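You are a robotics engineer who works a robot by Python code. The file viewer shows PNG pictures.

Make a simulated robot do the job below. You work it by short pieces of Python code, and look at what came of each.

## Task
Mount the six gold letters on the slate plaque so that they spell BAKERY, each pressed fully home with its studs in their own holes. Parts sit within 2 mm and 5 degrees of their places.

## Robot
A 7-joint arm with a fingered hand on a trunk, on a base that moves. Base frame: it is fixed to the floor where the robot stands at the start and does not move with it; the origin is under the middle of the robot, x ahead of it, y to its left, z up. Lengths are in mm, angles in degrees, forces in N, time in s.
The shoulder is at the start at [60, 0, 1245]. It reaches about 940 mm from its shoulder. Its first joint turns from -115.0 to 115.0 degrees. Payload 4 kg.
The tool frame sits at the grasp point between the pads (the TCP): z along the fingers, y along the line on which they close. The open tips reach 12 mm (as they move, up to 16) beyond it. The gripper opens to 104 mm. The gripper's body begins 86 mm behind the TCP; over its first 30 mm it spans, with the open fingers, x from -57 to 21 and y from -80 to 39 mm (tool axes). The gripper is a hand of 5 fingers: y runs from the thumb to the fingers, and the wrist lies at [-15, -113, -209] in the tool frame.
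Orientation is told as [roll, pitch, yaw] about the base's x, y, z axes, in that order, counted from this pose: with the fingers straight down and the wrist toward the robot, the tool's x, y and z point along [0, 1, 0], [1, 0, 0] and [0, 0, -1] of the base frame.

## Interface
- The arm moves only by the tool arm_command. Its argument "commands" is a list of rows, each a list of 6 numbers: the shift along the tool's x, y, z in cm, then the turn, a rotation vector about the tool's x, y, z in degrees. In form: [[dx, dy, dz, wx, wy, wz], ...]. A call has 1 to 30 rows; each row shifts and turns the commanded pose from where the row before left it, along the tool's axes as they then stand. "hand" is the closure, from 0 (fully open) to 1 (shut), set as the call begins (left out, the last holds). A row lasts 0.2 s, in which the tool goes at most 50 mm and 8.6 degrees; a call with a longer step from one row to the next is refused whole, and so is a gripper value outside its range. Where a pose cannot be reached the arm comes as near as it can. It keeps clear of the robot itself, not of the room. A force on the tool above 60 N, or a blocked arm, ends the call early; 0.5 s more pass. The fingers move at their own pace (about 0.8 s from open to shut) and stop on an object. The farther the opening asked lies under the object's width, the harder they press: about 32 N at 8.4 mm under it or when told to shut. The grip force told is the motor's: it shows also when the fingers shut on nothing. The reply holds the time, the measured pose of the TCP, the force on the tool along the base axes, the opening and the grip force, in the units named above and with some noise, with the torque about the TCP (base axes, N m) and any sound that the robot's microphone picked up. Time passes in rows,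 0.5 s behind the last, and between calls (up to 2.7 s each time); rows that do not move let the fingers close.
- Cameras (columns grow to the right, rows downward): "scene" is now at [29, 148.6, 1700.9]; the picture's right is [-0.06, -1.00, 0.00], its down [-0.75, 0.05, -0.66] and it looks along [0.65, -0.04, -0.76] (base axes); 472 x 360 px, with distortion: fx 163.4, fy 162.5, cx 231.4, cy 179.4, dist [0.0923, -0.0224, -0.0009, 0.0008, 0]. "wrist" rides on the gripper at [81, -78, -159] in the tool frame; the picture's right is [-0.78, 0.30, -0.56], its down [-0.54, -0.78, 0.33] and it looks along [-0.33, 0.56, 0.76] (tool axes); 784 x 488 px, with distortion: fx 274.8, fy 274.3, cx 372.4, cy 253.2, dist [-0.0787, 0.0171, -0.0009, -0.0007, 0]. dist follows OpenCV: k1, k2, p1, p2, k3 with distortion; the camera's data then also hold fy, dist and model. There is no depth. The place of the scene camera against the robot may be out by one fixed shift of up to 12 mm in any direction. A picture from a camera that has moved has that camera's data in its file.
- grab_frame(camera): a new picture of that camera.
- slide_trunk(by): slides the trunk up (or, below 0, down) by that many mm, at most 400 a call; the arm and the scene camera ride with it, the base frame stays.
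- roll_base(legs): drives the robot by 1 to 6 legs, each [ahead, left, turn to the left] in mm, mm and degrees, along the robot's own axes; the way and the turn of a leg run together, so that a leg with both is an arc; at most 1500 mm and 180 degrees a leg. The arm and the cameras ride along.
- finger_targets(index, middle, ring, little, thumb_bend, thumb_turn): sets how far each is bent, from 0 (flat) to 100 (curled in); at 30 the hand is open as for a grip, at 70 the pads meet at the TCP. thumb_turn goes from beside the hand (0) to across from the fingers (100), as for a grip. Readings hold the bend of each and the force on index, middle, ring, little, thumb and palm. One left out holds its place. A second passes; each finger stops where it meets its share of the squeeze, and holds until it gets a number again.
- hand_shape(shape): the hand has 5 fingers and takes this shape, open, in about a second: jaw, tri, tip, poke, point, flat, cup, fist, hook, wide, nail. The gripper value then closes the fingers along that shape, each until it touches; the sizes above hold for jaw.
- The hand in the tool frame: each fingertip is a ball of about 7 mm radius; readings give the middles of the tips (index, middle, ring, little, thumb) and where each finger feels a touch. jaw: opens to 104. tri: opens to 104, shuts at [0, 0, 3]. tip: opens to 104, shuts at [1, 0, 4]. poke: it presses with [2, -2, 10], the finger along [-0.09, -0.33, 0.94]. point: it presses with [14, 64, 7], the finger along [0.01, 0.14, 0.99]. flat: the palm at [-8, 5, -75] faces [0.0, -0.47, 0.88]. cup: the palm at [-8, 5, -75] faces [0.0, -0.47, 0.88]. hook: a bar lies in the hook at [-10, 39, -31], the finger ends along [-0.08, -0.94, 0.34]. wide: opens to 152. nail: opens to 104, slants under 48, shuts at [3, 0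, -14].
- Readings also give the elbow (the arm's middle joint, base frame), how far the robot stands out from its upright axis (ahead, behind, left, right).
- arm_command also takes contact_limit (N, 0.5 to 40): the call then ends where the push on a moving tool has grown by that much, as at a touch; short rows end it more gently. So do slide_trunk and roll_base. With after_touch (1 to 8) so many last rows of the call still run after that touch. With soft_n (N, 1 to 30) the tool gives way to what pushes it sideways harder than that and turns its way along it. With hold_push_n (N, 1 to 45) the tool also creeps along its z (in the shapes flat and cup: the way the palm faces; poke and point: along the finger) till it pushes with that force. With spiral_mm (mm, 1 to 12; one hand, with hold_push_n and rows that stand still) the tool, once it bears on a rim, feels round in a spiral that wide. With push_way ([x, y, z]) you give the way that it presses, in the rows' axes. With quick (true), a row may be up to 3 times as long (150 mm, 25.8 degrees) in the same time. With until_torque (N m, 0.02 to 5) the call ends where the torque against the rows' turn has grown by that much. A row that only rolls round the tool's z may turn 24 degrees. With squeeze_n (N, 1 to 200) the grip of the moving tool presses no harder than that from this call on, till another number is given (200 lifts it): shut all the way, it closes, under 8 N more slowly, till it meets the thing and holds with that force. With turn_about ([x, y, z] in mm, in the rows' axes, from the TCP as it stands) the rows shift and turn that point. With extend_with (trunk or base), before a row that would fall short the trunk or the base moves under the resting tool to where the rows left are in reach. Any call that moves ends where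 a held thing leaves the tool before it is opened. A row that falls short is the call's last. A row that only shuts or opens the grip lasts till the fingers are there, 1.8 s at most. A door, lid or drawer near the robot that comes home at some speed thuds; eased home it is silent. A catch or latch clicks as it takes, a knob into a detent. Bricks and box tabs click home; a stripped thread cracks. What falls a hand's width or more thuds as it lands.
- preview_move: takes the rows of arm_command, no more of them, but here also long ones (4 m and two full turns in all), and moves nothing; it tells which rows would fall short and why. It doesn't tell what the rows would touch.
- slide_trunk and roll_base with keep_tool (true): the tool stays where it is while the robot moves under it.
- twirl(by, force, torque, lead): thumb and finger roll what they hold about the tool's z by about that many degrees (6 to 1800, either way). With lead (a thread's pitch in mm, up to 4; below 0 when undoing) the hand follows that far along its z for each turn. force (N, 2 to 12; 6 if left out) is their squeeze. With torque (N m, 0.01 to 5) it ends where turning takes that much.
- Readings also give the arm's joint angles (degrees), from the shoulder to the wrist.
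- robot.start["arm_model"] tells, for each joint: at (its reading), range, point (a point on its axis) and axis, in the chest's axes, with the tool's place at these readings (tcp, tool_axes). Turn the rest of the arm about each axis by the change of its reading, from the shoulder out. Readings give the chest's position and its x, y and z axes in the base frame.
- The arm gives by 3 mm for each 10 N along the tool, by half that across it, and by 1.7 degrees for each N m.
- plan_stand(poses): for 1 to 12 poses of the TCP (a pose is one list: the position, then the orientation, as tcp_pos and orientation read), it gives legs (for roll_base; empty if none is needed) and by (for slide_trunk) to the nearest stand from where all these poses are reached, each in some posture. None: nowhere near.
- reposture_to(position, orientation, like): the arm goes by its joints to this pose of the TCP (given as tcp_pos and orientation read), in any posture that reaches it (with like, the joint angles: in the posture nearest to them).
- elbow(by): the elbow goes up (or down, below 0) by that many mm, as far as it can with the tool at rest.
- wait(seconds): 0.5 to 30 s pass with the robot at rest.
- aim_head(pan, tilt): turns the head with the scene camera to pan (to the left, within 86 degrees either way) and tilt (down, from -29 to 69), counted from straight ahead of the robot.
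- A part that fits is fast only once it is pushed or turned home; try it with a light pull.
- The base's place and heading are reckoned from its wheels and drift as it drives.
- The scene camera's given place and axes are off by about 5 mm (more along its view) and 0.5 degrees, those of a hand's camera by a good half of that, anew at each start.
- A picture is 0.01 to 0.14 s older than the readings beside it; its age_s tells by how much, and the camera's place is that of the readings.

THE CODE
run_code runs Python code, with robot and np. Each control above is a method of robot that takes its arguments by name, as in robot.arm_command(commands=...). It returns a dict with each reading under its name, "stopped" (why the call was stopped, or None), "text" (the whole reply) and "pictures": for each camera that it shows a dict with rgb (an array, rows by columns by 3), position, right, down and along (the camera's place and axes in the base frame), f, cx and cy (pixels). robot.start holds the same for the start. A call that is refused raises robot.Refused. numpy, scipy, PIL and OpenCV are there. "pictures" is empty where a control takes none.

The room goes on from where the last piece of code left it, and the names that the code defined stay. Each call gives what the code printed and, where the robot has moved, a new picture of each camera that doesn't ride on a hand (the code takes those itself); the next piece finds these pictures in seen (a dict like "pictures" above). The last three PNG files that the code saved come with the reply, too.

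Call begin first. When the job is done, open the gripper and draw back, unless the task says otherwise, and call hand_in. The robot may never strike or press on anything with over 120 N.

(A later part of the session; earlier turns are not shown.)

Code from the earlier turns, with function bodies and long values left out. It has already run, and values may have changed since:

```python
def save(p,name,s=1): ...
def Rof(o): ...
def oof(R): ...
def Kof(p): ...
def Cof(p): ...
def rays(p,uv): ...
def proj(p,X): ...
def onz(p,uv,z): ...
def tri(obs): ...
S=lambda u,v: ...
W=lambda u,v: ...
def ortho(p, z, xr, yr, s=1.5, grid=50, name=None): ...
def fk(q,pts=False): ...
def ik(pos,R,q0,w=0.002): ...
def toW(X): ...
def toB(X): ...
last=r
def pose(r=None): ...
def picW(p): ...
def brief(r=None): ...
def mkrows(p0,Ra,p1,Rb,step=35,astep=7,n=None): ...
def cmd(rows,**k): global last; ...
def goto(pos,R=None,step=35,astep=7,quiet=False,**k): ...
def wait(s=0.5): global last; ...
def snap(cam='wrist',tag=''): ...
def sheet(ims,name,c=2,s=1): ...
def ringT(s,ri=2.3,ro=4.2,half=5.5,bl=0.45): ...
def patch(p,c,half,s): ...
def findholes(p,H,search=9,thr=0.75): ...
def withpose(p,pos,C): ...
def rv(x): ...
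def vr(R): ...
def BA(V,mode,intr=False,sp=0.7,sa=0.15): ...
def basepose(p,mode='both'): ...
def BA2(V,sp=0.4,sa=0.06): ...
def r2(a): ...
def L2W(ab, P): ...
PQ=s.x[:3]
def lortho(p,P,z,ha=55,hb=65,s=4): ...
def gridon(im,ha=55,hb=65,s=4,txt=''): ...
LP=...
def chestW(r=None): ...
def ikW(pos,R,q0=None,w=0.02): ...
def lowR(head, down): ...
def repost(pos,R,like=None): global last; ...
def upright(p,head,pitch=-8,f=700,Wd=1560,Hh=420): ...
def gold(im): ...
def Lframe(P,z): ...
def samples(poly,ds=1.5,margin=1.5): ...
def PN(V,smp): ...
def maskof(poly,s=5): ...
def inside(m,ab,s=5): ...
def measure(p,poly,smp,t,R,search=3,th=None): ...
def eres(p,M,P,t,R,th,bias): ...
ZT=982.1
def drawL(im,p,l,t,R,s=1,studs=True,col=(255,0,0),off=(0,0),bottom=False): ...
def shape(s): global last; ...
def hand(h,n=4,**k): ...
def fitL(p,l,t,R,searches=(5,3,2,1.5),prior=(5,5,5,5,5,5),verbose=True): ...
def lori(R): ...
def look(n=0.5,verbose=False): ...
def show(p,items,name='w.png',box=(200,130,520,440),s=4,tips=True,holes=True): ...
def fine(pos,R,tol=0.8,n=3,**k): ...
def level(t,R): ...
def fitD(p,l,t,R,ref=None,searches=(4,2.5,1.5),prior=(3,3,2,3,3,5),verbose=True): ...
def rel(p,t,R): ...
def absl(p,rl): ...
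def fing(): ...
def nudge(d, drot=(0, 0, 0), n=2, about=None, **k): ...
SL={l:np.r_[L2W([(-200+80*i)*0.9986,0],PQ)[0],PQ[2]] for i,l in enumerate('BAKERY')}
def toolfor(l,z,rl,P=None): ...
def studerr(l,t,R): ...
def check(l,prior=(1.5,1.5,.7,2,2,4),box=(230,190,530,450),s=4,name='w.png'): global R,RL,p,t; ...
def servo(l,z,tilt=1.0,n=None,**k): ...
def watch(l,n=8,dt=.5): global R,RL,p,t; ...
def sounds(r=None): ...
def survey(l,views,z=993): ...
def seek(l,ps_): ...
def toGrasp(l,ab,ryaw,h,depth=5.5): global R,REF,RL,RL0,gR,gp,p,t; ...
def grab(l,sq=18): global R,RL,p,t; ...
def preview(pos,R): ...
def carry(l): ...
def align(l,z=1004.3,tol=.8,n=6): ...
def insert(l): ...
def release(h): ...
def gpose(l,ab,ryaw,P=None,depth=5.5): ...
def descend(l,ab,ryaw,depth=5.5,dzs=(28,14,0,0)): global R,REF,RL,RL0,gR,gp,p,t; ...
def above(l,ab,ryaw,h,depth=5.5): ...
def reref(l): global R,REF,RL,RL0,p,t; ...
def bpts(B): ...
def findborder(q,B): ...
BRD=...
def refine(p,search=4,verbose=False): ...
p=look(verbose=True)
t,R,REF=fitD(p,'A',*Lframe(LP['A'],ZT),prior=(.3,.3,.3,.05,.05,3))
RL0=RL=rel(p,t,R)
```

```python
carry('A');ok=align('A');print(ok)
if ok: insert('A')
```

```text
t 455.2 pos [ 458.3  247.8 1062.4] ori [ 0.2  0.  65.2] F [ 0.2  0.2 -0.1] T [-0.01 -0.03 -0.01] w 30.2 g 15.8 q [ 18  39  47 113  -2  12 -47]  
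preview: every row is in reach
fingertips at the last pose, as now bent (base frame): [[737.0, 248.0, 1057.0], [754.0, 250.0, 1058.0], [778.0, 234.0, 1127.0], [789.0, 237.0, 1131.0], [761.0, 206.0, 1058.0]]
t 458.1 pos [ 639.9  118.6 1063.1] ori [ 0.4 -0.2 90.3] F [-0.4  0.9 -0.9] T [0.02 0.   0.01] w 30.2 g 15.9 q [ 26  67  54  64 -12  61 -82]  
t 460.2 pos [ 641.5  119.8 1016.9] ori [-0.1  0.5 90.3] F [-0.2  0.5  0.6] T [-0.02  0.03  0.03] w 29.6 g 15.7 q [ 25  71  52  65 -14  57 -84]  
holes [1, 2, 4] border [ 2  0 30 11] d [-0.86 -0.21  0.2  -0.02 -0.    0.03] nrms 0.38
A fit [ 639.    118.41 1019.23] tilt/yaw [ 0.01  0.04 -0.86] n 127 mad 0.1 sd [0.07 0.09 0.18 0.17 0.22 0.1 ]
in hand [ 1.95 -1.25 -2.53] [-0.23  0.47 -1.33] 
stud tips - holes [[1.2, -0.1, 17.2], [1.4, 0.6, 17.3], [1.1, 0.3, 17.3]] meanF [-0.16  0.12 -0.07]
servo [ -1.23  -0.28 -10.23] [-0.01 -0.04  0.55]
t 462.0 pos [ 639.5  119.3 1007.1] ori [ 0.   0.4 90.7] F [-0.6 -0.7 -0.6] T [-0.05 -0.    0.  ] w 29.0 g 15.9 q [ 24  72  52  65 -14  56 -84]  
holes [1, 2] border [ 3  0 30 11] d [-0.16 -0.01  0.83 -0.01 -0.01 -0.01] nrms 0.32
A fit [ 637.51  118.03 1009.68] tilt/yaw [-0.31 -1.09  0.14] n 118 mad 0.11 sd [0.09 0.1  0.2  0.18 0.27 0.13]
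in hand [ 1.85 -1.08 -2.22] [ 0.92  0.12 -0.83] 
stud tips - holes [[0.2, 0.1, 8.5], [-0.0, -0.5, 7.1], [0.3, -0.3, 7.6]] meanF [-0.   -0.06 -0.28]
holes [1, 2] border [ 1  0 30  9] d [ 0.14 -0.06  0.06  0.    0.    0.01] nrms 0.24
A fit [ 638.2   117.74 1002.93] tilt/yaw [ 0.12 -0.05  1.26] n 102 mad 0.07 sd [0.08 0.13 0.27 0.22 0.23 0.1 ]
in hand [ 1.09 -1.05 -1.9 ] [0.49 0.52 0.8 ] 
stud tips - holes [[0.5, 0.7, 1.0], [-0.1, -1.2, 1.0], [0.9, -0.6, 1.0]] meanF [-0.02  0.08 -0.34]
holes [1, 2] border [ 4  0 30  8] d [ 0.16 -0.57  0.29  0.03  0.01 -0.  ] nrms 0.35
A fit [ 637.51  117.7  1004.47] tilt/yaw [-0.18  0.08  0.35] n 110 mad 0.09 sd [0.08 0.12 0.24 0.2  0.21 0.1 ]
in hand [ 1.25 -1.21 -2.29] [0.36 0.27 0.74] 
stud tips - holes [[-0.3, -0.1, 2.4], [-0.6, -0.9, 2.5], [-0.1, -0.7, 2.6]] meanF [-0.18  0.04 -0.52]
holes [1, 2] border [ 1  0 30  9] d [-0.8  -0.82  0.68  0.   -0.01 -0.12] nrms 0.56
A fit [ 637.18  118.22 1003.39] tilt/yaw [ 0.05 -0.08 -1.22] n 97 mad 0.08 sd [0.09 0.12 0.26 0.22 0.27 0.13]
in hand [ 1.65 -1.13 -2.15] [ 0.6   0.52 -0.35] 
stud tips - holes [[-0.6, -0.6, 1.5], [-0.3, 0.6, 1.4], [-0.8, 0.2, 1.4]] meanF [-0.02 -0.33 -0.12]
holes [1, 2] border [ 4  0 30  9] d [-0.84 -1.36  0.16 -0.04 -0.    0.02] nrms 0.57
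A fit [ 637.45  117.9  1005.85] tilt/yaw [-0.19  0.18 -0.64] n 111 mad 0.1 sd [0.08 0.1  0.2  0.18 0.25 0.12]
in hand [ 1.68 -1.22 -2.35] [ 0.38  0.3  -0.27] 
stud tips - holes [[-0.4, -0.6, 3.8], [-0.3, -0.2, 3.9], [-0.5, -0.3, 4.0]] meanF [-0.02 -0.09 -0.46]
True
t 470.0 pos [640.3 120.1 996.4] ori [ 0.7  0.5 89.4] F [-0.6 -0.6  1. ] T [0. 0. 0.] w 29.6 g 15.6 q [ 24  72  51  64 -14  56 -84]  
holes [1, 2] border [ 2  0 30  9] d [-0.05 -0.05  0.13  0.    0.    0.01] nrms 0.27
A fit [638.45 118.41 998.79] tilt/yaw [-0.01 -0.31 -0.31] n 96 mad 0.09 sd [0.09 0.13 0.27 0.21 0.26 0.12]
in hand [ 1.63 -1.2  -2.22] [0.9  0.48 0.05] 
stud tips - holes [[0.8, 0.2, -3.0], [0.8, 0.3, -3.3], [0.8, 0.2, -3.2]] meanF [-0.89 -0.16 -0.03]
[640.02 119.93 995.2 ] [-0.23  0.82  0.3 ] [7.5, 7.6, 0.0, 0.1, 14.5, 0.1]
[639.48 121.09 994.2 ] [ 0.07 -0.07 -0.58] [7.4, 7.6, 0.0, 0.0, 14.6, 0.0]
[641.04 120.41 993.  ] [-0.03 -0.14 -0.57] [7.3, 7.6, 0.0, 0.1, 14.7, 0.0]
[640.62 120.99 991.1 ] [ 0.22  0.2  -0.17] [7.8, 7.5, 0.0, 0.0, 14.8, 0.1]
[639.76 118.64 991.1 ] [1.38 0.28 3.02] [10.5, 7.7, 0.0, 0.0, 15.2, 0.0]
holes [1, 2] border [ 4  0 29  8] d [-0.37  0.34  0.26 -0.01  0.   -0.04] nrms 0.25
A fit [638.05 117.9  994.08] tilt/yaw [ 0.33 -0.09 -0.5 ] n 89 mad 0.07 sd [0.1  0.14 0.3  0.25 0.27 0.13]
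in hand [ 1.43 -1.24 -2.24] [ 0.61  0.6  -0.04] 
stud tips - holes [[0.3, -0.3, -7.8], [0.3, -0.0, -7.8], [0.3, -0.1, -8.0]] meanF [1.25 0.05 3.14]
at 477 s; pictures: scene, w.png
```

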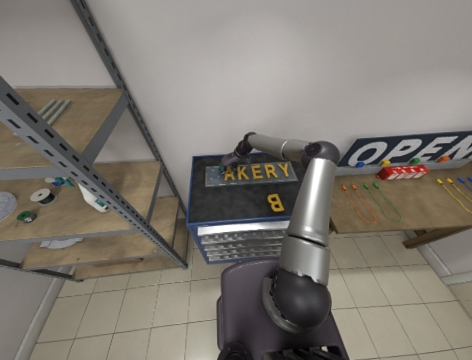

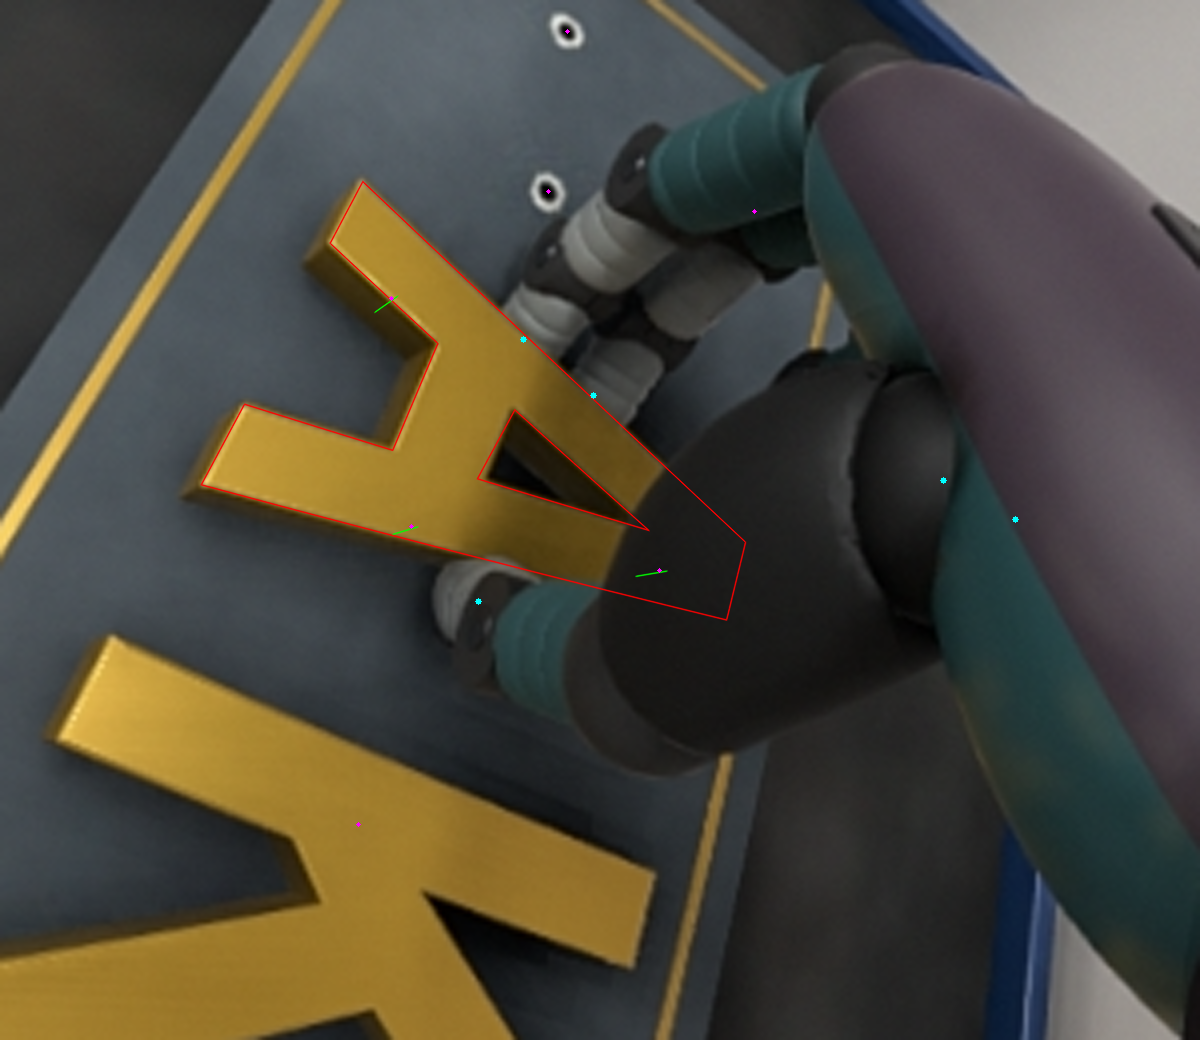

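```python
release(0.53)
ps_,t,R=survey('A',[([680,110,1075],[0,0,50]),([640,60,1100],[0,0,10])])
goto([600,0,1110],[0,0,-40],step=20,astep=4)
goto([520,-120,1100],[0,0,-85],step=20,astep=4);p=look(verbose=True);save(p,'a.png',1.5)
above('B',(-1.7,22),90,0.35)
p=look(verbose=True);LP['B']=seek('B',[p])
descend('B',(-1.7,22),90,depth=5.5,dzs=(24,12,0,0))
```

```text
t 479.9 pos [639.9 119.2 992. ] ori [ 0.6  0.4 89.4] F [ 0.2 -2.2  3.9] T [ 0.12 -0.06 -0.04] w 49.6 g 0.1 q [ 24  73  51  64 -14  55 -84]  
tips [[9.0, 32.8, 4.7], [-9.4, 29.5, 3.4], [-24.8, -6.9, -55.8], [-35.4, -8.4, -61.2], [-0.1, -33.0, 2.6]] ff [0.0, 3.5, 0.1, 0.0, 0.0, 0.1] {'touch': [None, [-12.9, 29.1, 10.7], None, None, None]}
t 482.7 pos [ 639.8  119.4 1060.6] ori [ 0.7  0.5 89.4] F [1.  0.5 0.2] T [ 0.03 -0.   -0.02] w 48.9 g 0.1 q [ 25  66  53  64 -12  60 -81]  
holes [0, 1, 2] border [19  0 26 30] d [ 0.24 -0.43  0.08  0.01 -0.   -0.01] nrms 0.26
holes [0, 1, 2] border [19  0 43 31] d [-0.79 -0.4   0.09 -0.03  0.06  0.05] nrms 0.28
A fit [637.62 118.08 990.53] tilt/yaw [ 0.64 -1.15 -0.17] n 282 mad 0.04 sd [0.12 0.03 0.22 0.74 0.13 0.04]
stud tips - holes [[0.3, 0.2, -10.6], [0.2, 0.1, -11.8], [0.3, 0.1, -11.8]]
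t 490.4 pos [ 599.5    0.1 1112.4] ori [ -0.5   0.2 -40.1] F [ 0.2 -0.2  0.1] T [0.01 0.01 0.02] w 48.9 g 0.0 q [-42  39 -47 100   1  25  48]  
t 493.3 pos [ 519.9 -119.2 1099.8] ori [  0.2   0.  -85. ] F [-0.3  0.5  0.3] T [ 0.02 -0.03  0.  ] w 48.9 g 0.0 q [-43  48 -63 103   8  41  73]  
holes [] border [ 0  0 34 27] d [ 0.23 -0.   -0.1   0.02 -0.   -0.01] nrms 0.16
preview: every row is in reach
fingertips at the last pose, as now bent (base frame): [[637.0, -80.0, 1064.0], [621.0, -88.0, 1064.0], [589.0, -60.0, 1124.0], [579.0, -63.0, 1130.0], [601.0, -26.0, 1065.0]]
t 495.5 pos [ 415.6  -99.6 1067.7] ori [  0.3  -0.1 -85. ] F [-0.5 -0.1  0.1] T [ 0.02 -0.01  0.02] w 68.0 g 0.1 q [-56  45 -68 124   8  30  77]  
t 498.0 pos [ 412.8 -102.7 1022.5] ori [ -0.4  -0.1 -84.4] F [ 0.5 -0.5 -0.1] T [ 0.03 -0.01  0.01] w 68.0 g 0.0 q [-51  50 -60 125  12  23  78]  
holes [] border [ 0  5 27  0] d [ 0.49  0.48 -0.32  0.05  0.02 -0.01] nrms 0.3
B fit [436.1  -95.6  982.11] tilt/yaw [  -0.      0.01 -174.62] n 173 mad 0.07 sd [0.03 0.02 0.02 0.02 0.02 0.05]
  was [435.86 -96.05 185.32]
B fit [436.12 -95.6  982.1 ] tilt/yaw [  -0.      0.01 -174.64] n 171 mad 0.07 sd [0.03 0.02 0.02 0.02 0.02 0.05]
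24 corr [  1.37   2.28 -16.87] [ 0.07 -0.48 -0.16]
B fit [436.53 -95.66 982.08] tilt/yaw [  -0.01    0.02 -174.68] n 182 mad 0.11 sd [0.03 0.02 0.02 0.02 0.02 0.05]
12 corr [  0.45  -0.34 -12.17] [ 0.09 -0.41 -0.2 ]
B fit [435.97 -95.64 982.12] tilt/yaw [   0.      0.01 -174.58] n 187 mad 0.11 sd [0.03 0.02 0.02 0.02 0.02 0.05]
0 corr [  0.63  -0.09 -12.28] [ 0.05 -0.51 -0.12]
B fit [436.51 -95.67 982.08] tilt/yaw [  -0.02    0.02 -174.67] n 160 mad 0.15 sd [0.04 0.03 0.02 0.02 0.02 0.06]
0 corr [-0.37 -1.34  0.4 ] [-0.32  0.08 -0.2 ]
B fit [435.86 -95.77 982.11] tilt/yaw [   0.01    0.01 -174.63] n 165 mad 0.15 sd [0.03 0.03 0.02 0.02 0.02 0.05]
rel [22.17 -0.99 -1.43]
tips [[9.8, 40.9, 3.9], [-8.8, 41.1, 4.3], [-24.8, -6.9, -55.8], [-35.4, -8.4, -61.2], [-0.5, -42.5, 3.1]] ff [0.0, 0.1, 0.0, 0.0, 0.0, 0.0] {}
tips in letter frame [[-41.9, 12.2, -5.6], [-42.2, 30.8, -6.0], [41.5, 22.8, -4.3]]
at 506 s; pictures: scene, a.png, w.png
```

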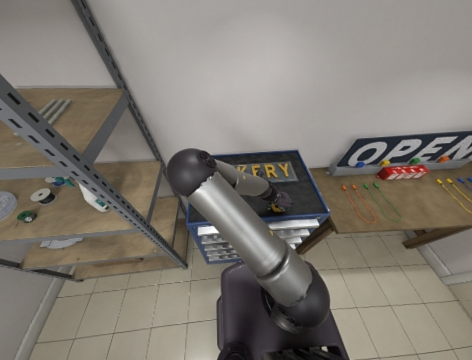

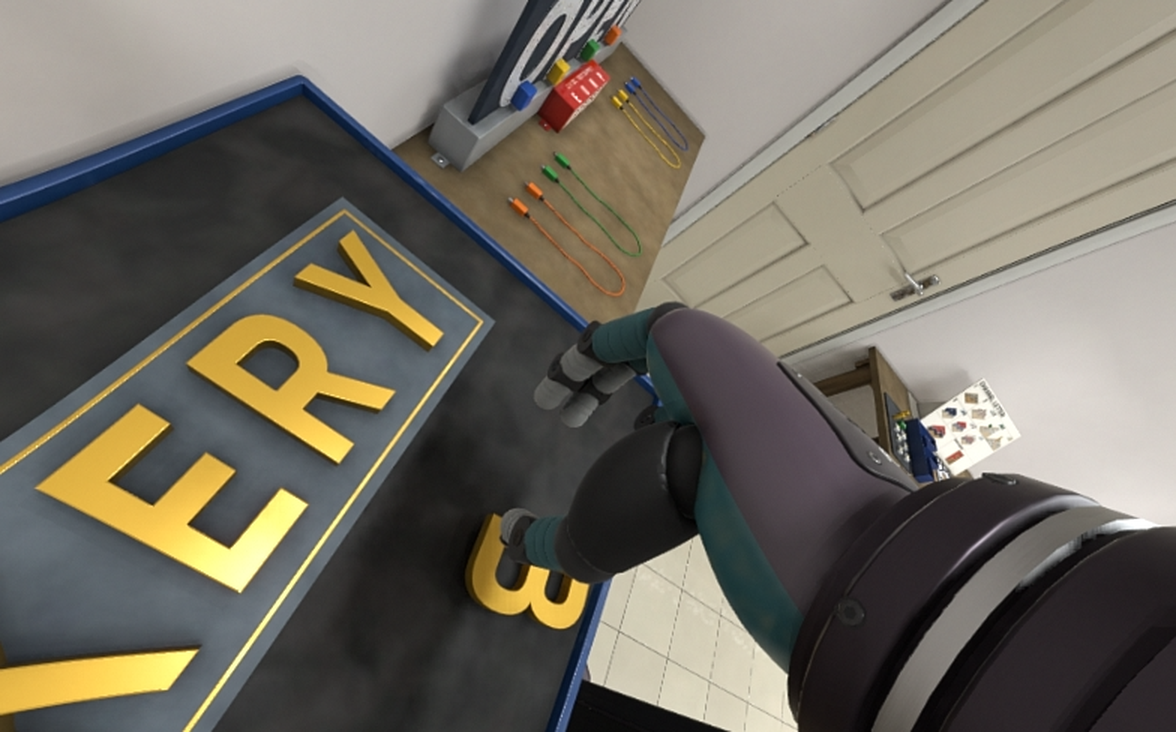

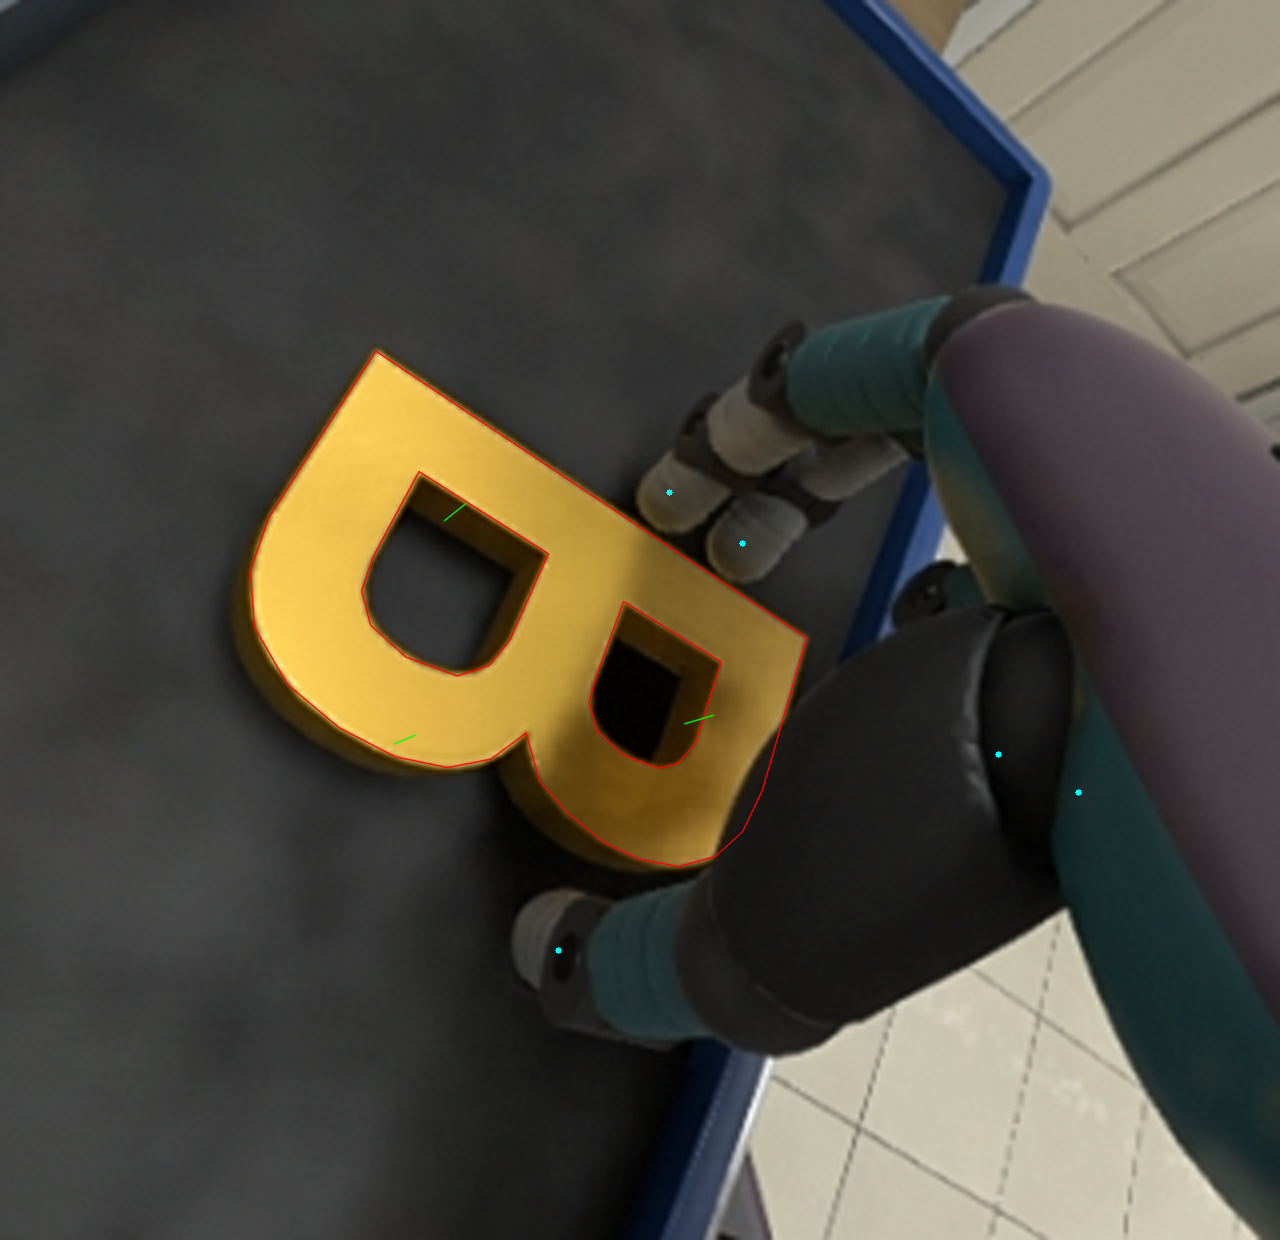

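```python
grab('B')
```

```text
t 508.0 pos [413.7 -99.2 980.3] ori [  0.1   0.2 -84.4] F [-1.   0.4 -0.5] T [-0.   -0.03 -0.01] w 44.1 g 17.8 q [-47  55 -53 124  15  18  79]  
tips [[9.1, 29.2, 4.3], [-8.1, 29.1, 4.3], [-25.2, -7.1, -62.8], [-36.0, -7.5, -68.6], [0.2, -33.1, 4.0]] ff [8.8, 9.3, 0.0, 0.0, 17.9, 0.0] {'touch': [[8.5, 25.1, 3.4], [-9.2, 23.8, 3.9], None, None, [-0.2, -28.7, 3.0]]}
B fit [436.04 -93.38 981.95] tilt/yaw [  -0.21   -0.37 -175.66] n 164 mad 0.07 sd [0.04 0.05 0.12 0.13 0.09 0.06]
[22.37 -3.15 -1.62] [ 0.36 -0.26 -1.01]
t 511.3 pos [ 415.8  -98.4 1037. ] ori [  0.1   0.3 -84.5] F [-0.1  0.4 -0.1] T [-0.02  0.04 -0.05] w 43.9 g 18.3 q [-52  48 -62 125  10  26  78]  
tips [[9.1, 29.2, 4.3], [-8.1, 29.1, 4.3], [-24.4, -3.2, -65.6], [-37.5, -4.8, -71.4], [0.2, -33.1, 4.0]] ff [8.4, 9.6, 0.0, 0.0, 17.9, 0.0] {'touch': [[9.5, 24.1, 3.6], [-9.4, 23.6, 4.7], None, None, [-1.0, -29.2, 3.0]]}
B fit [ 437.73  -93.15 1038.04] tilt/yaw [  -0.55   -1.7  -175.56] n 155 mad 0.1 sd [0.04 0.05 0.13 0.16 0.13 0.09]
[22.47 -3.36 -1.01] [ 1.64 -0.64 -0.9 ]
at 512 s; pictures: scene, w.png
```

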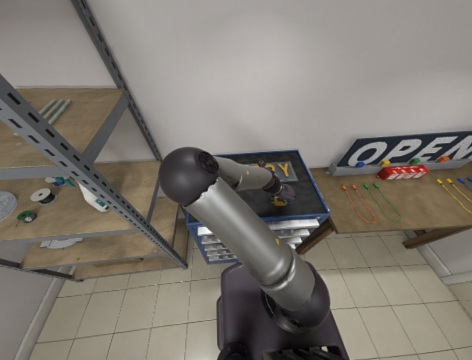

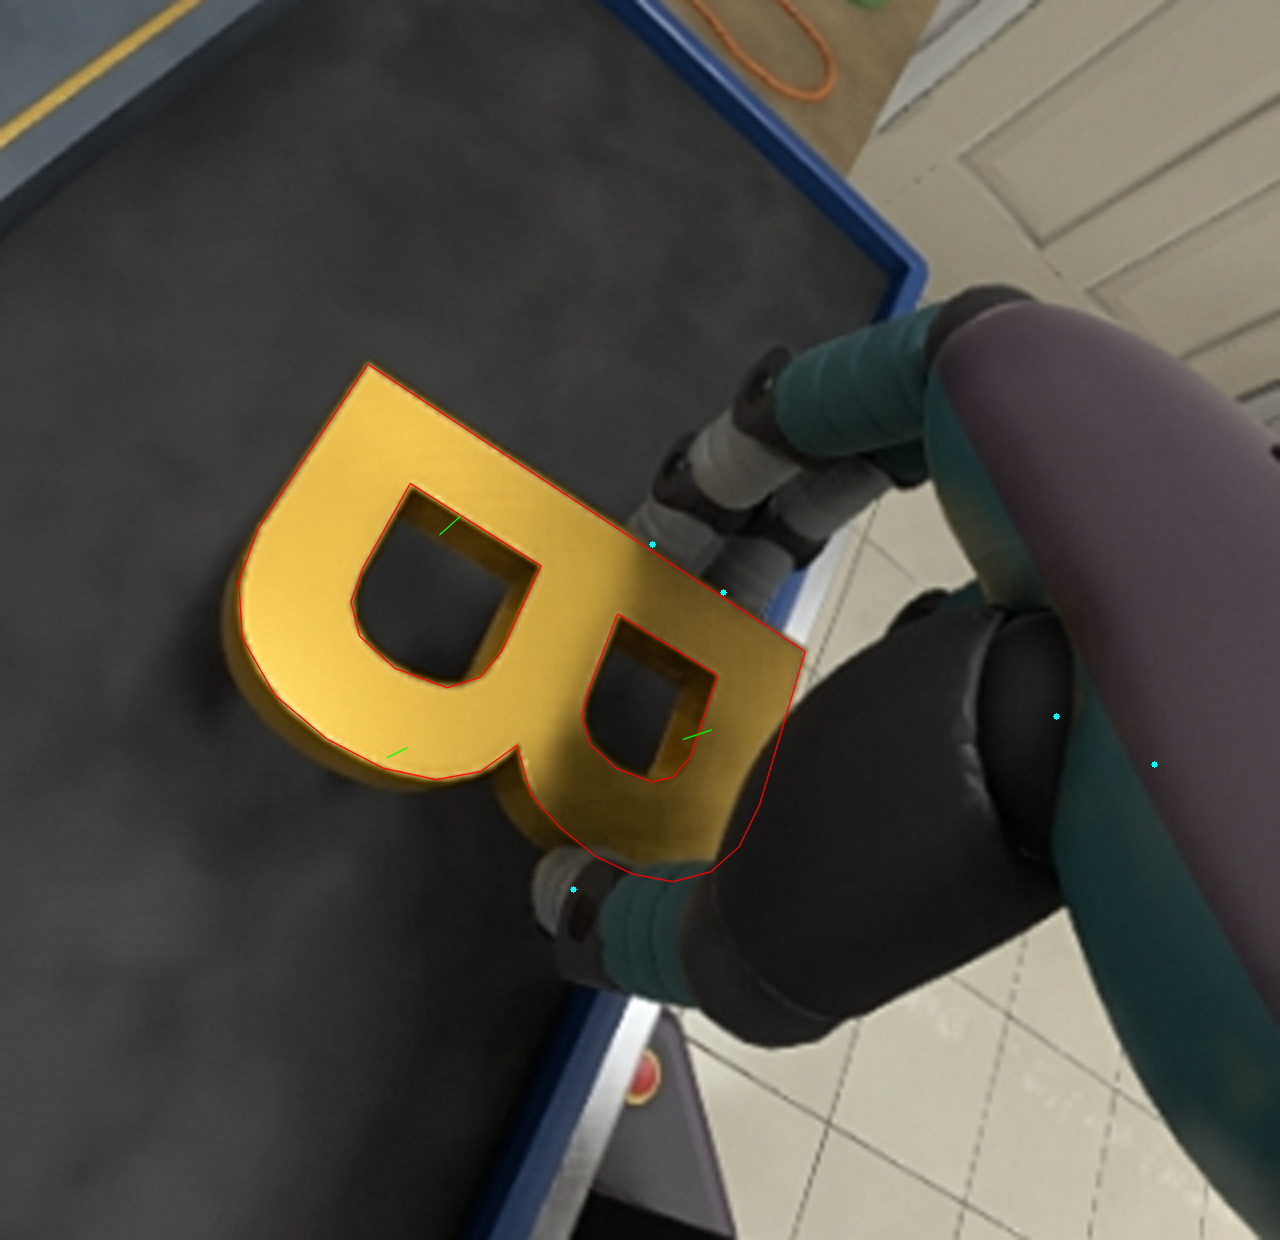

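```python
goto([430,-98,1080],step=12)
for pos,yw in(([600,0,1100],-40),([640,60,1100],10),([650,130,1090],55)):
    goto(pos,[0,0,yw],step=18,astep=3.5);sounds()
    if last['stopped']:break
p=look();t,R,_=fitD(p,'B',*absl(p,RL),ref=REF,searches=(6,4,2.5,1.5));RL=rel(p,t,R);print(RL[0],vr(RL0[1].T@RL[1]))
carry('B');ok=align('B');print(ok)
```

```text
t 513.6 pos [ 427.5  -99.6 1081.2] ori [  0.    0.3 -84.5] F [-0.1  0.   0.4] T [0.02 0.02 0.  ] w 43.9 g 18.4 q [-56  44 -68 122   7  33  76]  
t 516.9 pos [ 596.5    0.2 1098.1] ori [ -0.1  -0.4 -39.9] F [ 0.5 -0.6 -0.9] T [-0.03  0.   -0.03] w 43.3 g 18.0 q [-42  40 -47 101   1  22  49]  
t 520.4 pos [ 642.2   60.3 1098.9] ori [ 0.1  0.2 10. ] F [-0.3 -0.2 -0.3] T [-0.02  0.01  0.01] w 43.0 g 18.0 q [ 5 35 10 95 -3 14 -6]  
t 523.9 pos [ 651.5  129.6 1090.4] ori [ 0.1 -0.1 54.9] F [ 0.2  0.6 -0.1] T [ 0.03 -0.01 -0.02] w 43.0 g 18.2 q [ 25  53  46  80  -9  34 -50]  
B fit [ 630.35  139.58 1092.39] tilt/yaw [  0.34  -0.23 -36.1 ] n 140 mad 0.11 sd [0.06 0.05 0.16 0.15 0.16 0.08]
[22.73 -3.68 -1.45] [ 0.29 -0.09 -0.79]
t 525.5 pos [ 649.6  129.9 1064.9] ori [ 0.2 -0.1 54.9] F [-0.3  0.  -0.9] T [ 0.01  0.02 -0.02] w 43.0 g 18.1 q [ 25  55  45  81  -9  31 -50]  
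preview: every row is in reach
fingertips at the last pose, as now bent (base frame): [[725.0, 339.0, 1057.0], [743.0, 344.0, 1056.0], [769.0, 320.0, 1127.0], [780.0, 324.0, 1132.0], [756.0, 283.0, 1058.0]]
t 528.3 pos [ 660.   204.  1061.5] ori [ 0.1  0.3 90.8] F [-0.2 -0.   0.4] T [ 0.02 -0.02  0.  ] w 43.0 g 18.1 q [ 14  70  54  56 -15  61 -76]  
t 530.1 pos [ 660.   199.9 1019.9] ori [ 0.1  0.3 90.8] F [ 0.3 -0.2 -1.2] T [ 0.02 -0.01  0.  ] w 43.0 g 18.1 q [ 14  74  53  56 -16  58 -78]  
holes [0, 1] border [ 2  0 21  8] d [ 0.74 -0.22 -0.26  0.03 -0.   -0.01] nrms 0.35
B fit [ 638.28  195.42 1021.18] tilt/yaw [-0.11 -0.49 -0.5 ] n 165 mad 0.12 sd [0.05 0.05 0.13 0.19 0.1  0.07]
in hand [22.82 -3.63 -1.34] [ 0.6  -0.16 -1.06] 
stud tips - holes [[0.4, -2.7, 19.5], [0.3, -2.5, 19.0], [0.1, -2.6, 19.2]] meanF [-0.03  0.11 -0.84]
servo [ -0.27   2.65 -12.2 ] [0.11 0.49 0.19]
t 531.9 pos [ 662.8  203.3 1007.3] ori [ 0.9  0.3 90.8] F [-0.3  0.  -0.2] T [ 0.   -0.02  0.03] w 43.0 g 18.1 q [ 13  76  53  54 -16  58 -78]  
holes [] border [ 2  0 20  8] d [-0.43 -0.89  0.38 -0.03 -0.01 -0.02] nrms 0.41
B fit [ 639.94  197.58 1009.67] tilt/yaw [-0.09  0.61 -0.27] n 163 mad 0.1 sd [0.04 0.05 0.14 0.2  0.1  0.08]
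in hand [22.8  -3.63 -1.49] [ 0.13 -0.04 -0.85] 
stud tips - holes [[1.6, -0.3, 7.2], [1.5, -0.4, 7.9], [1.4, -0.4, 7.8]] meanF [-0.18  0.03 -0.66]
holes [] border [ 2  0 20  7] d [-0.29 -0.1   0.15 -0.01 -0.   -0.06] nrms 0.23
B fit [ 638.75  198.21 1006.12] tilt/yaw [3.96 2.29 0.41] n 120 mad 0.26 sd [0.05 0.09 0.23 0.52 0.14 0.17]
in hand [23.28 -4.34 -4.  ] [-1.65  4.   -0.22] 
stud tips - holes [[-0.4, 2.3, 3.3], [-0.5, 1.5, 6.4], [-0.2, 1.7, 3.2]] meanF [-0.   -0.33 -0.54]
holes [] border [ 2  0 20  8] d [ 0.09 -0.58 -0.33 -0.01 -0.01  0.03] nrms 0.26
B fit [ 638.07  198.98 1002.02] tilt/yaw [-1.61 -1.49 -1.8 ] n 124 mad 0.12 sd [0.05 0.06 0.19 0.19 0.15 0.08]
in hand [23.21 -3.47 -1.35] [ 0.94  0.42 -1.9 ] 
stud tips - holes [[0.8, -0.6, 0.8], [0.9, 0.9, -1.0], [-0.2, 0.7, 0.4]] meanF [-0.   -0.15 -0.8 ]
holes [] border [ 2  0 21  8] d [-1.5  -0.03  0.54 -0.02  0.   -0.05] nrms 0.55
B fit [ 638.32  197.69 1003.91] tilt/yaw [-1.13 -0.91  0.71] n 125 mad 0.09 sd [0.04 0.05 0.13 0.19 0.11 0.08]
in hand [22.6  -3.81 -1.16] [ 1.35  0.09 -0.5 ] 
stud tips - holes [[0.4, 0.1, 2.4], [0.1, -1.0, 1.2], [0.7, -0.9, 2.2]] meanF [ 0.03  0.45 -0.6 ]
holes [] border [ 2  0 20  8] d [-0.89 -0.33 -0.4  -0.01  0.   -0.02] nrms 0.38
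B fit [ 639.39  197.6  1004.22] tilt/yaw [-0.53 -0.39  0.16] n 111 mad 0.12 sd [0.05 0.07 0.19 0.19 0.16 0.09]
in hand [22.61 -3.86 -1.25] [ 1.31  0.13 -0.54] 
stud tips - holes [[1.4, -0.2, 2.4], [1.1, -0.7, 1.9], [1.4, -0.7, 2.4]] meanF [ 0.1   0.6  -0.34]
holes [] border [ 2  0 20  8] d [-0.5  -0.49 -0.07 -0.01 -0.    0.05] nrms 0.31
B fit [ 638.04  198.28 1004.62] tilt/yaw [-0.76 -0.31 -1.5 ] n 131 mad 0.13 sd [0.04 0.07 0.19 0.18 0.17 0.08]
in hand [23.02 -3.32 -1.36] [ 1.25  0.02 -1.69] 
stud tips - holes [[0.3, -0.8, 2.7], [0.3, 0.5, 2.3], [-0.6, 0.2, 2.9]] meanF [ 0.03 -0.34 -0.28]
False
at 540 s; pictures: scene, w.png
```

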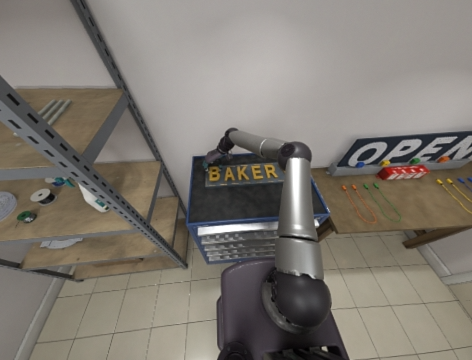

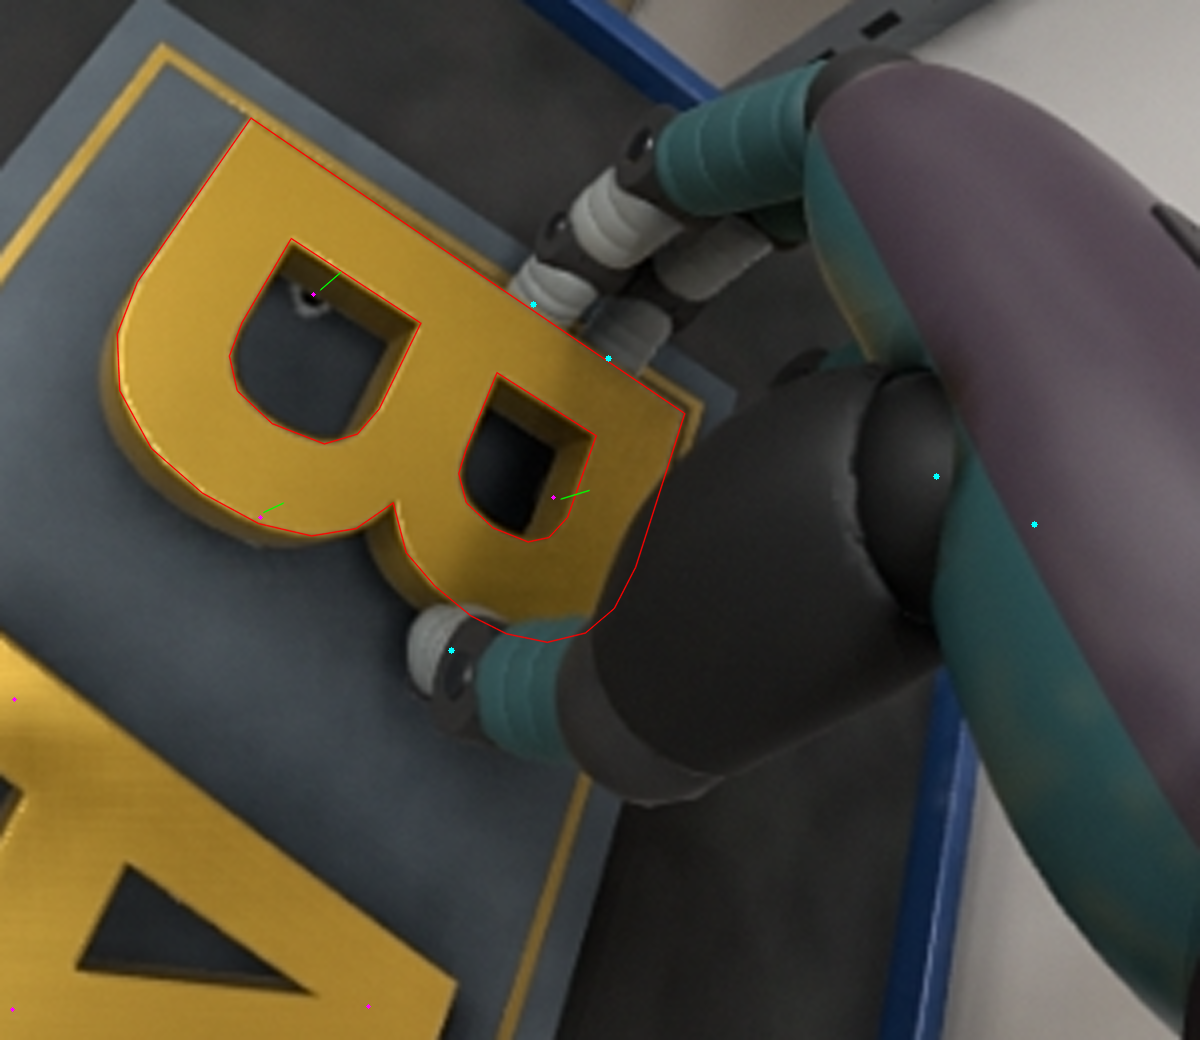

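```python
ok=align('B',tol=1.0);print(ok)
if ok: insert('B')
```

```text
holes [] border [ 2  0 20  7] d [ 0.27 -0.74 -0.38 -0.02 -0.01 -0.06] nrms 0.38
B fit [ 637.56  198.45 1004.36] tilt/yaw [-0.64 -0.29 -0.33] n 110 mad 0.11 sd [0.05 0.07 0.2  0.19 0.17 0.08]
in hand [22.82 -3.42 -1.3 ] [ 1.29  0.18 -1.41] 
stud tips - holes [[-0.4, 0.3, 2.4], [-0.6, 0.3, 2.1], [-0.6, 0.2, 2.6]] meanF [ 0.4   0.45 -0.52]
True
t 543.0 pos [659.8 202.6 993.9] ori [ 0.9  1.2 91.1] F [-0.2 -1.7  0.4] T [ 0.02 -0.01 -0.07] w 44.0 g 18.5 q [ 13  76  52  54 -16  58 -78]  
holes [] border [ 4  0 20  7] d [-0.13 -0.26  0.72 -0.02 -0.01  0.02] nrms 0.3
B fit [637.55 198.5  995.71] tilt/yaw [-0.82 -1.18  0.4 ] n 160 mad 0.12 sd [0.04 0.06 0.14 0.19 0.11 0.07]
in hand [22.63 -3.79 -0.94] [ 2.06  0.12 -0.53] 
stud tips - holes [[-0.2, 0.8, -5.6], [-0.5, 0.0, -7.0], [-0.1, 0.1, -6.2]] meanF [ 0.58 -1.91  0.94]
[661.01 201.58 993.9 ] [ 0.03 -2.52  0.83] [7.3, 9.2, 0.0, 0.1, 18.8, 0.0]
[661.07 201.45 993.9 ] [ 0.01 -1.12 -0.19] [7.8, 9.7, 0.0, 0.0, 18.3, 0.0]
[660.69 202.76 993.4 ] [-0.13 -0.71  1.24] [8.6, 10.4, 0.1, 0.1, 17.5, 0.1]
[660.69 202.76 993.  ] [-1.08 -0.53  3.57] [8.2, 13.3, 0.0, 0.0, 17.7, 0.0]
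holes [] border [ 2  0 20  7] d [-1.04 -0.56  0.01 -0.01 -0.01 -0.02] nrms 0.47
B fit [637.68 198.94 994.03] tilt/yaw [-0.56 -0.83 -0.58] n 164 mad 0.11 sd [0.04 0.06 0.14 0.18 0.11 0.08]
in hand [22.76 -2.94 -0.95] [ 1.63 -0.15 -1.7 ] 
stud tips - holes [[-0.1, 0.6, -7.5], [-0.1, 0.9, -8.4], [-0.4, 0.8, -7.9]] meanF [-1.02 -0.32  3.4 ]
at 549 s; pictures: scene, w.png
```

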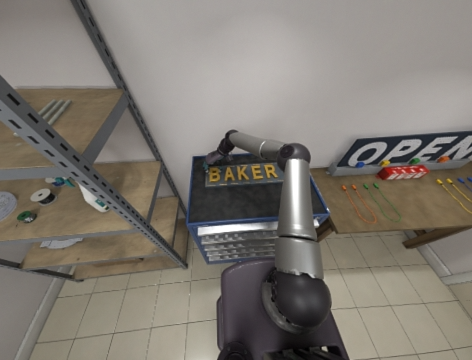

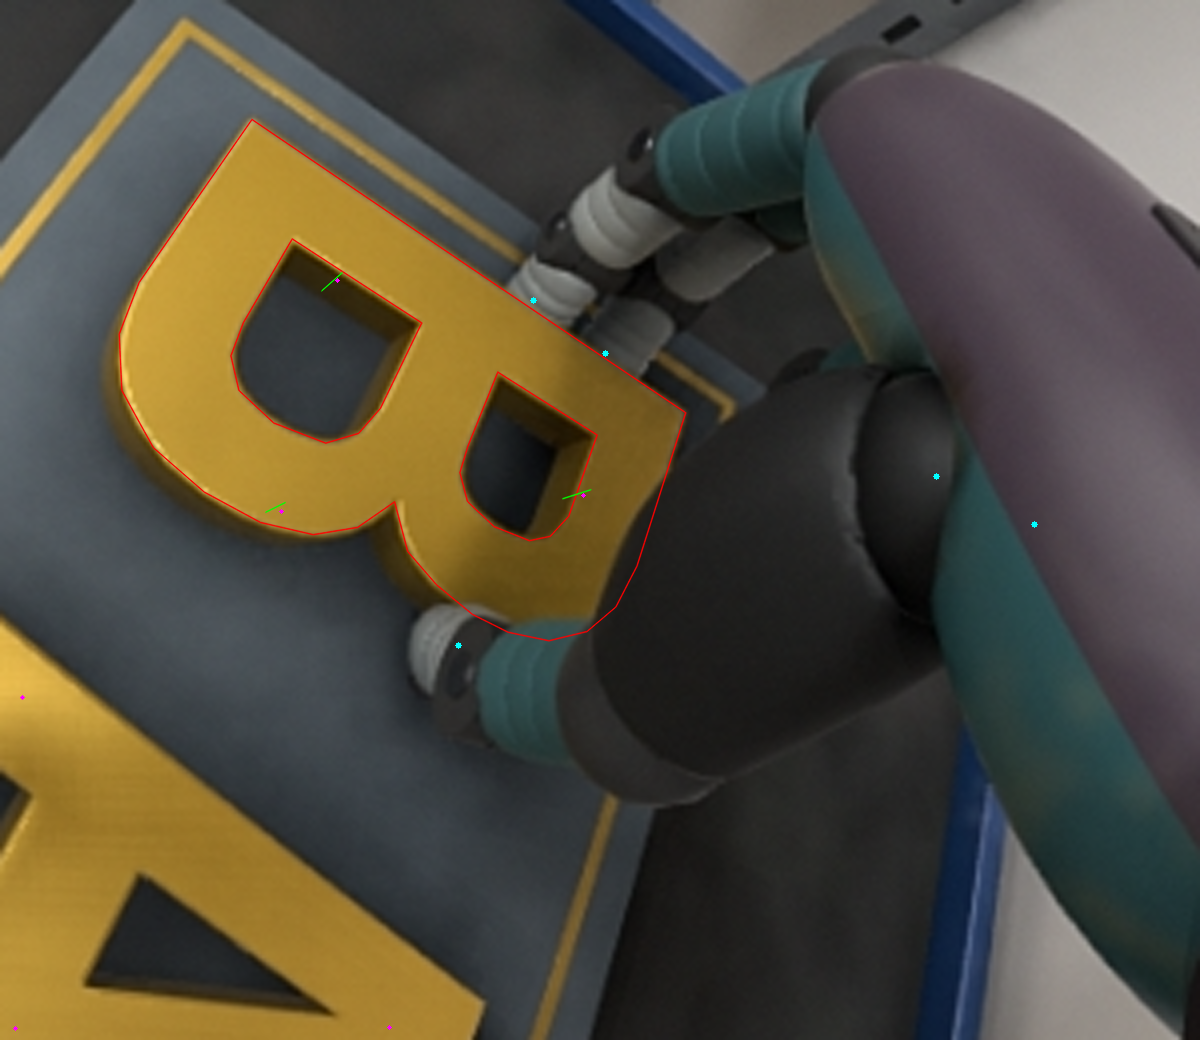

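```python
release(0.41)
def surveyall():
    V=[]
    for pos,o in [([660,200,1080],[0,0,50]),([600,120,1080],[0,0,15]),([680,20,1080],[0,0,15]),([580,-40,1080],[0,0,30]),([680,-130,1080],[0,0,30]),([580,-190,1080],[0,0,30]),([660,-280,1080],[0,0,15])]:
        goto(pos,o,step=22,astep=5,quiet=True);V.append(look())
    for l in 'BAKERY':
        t,R=fitL(V,l,*Lframe(SL[l],992.3),searches=(2.5,2,1.5),verbose=False)
        print(l,'off',(t[:2]-SL[l][:2]).round(2),'top',t[2].round(2),'ori',lori(R)-[0,0,PQ[2]],'gap at studs',(studerr(l,t,R)[:,2]+10).round(2))
    return V
V=surveyall();sheet([q['rgb'] for q in V[1:]],'a.png')
```

```text
t 551.5 pos [660.8 202.6 993. ] ori [ 1.   0.8 91.3] F [-0.2 -1.  -0.1] T [-0.04 -0.01  0.02] w 61.6 g 0.1 q [ 13  77  52  54 -16  58 -79]  
tips [[8.8, 37.6, 3.8], [-8.3, 36.6, 3.5], [-25.5, -7.2, -55.0], [-35.9, -7.4, -62.2], [0.2, -39.3, 3.0]] ff [0.0, 0.0, 0.0, 0.0, 0.0, 0.1] {}
t 554.2 pos [ 659.7  204.1 1060.4] ori [ 0.9  0.8 91.3] F [ 0.2 -0.1 -0.7] T [ 0.   -0.02 -0.04] w 61.6 g 0.1 q [ 13  70  53  54 -15  62 -76]  
B off [ 0.11 -0.08] top 992.41 ori [-0.5   0.11  0.72] gap at studs [0.24 0.3  0.64]
A off [-0.76 -0.05] top 992.29 ori [-0.03 -0.06  0.15] gap at studs [0.37 0.31 0.35]
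K off [-0.68  0.23] top 992.33 ori [-0.12 -0.06  0.05] gap at studs [0.37 0.48 0.43]
E off [-0.13  0.45] top 992.14 ori [-0.46 -0.21 -0.01] gap at studs [ 0.21 -0.01  0.4 ]
R off [0.38 0.44] top 992.5 ori [0.07 0.04 0.02] gap at studs [0.65 0.72 0.64]
Y off [-0.66  0.57] top 992.23 ori [ 0.44 -0.1   0.11] gap at studs [0.63 0.34 0.39]
at 572 s; pictures: scene, a.png
```

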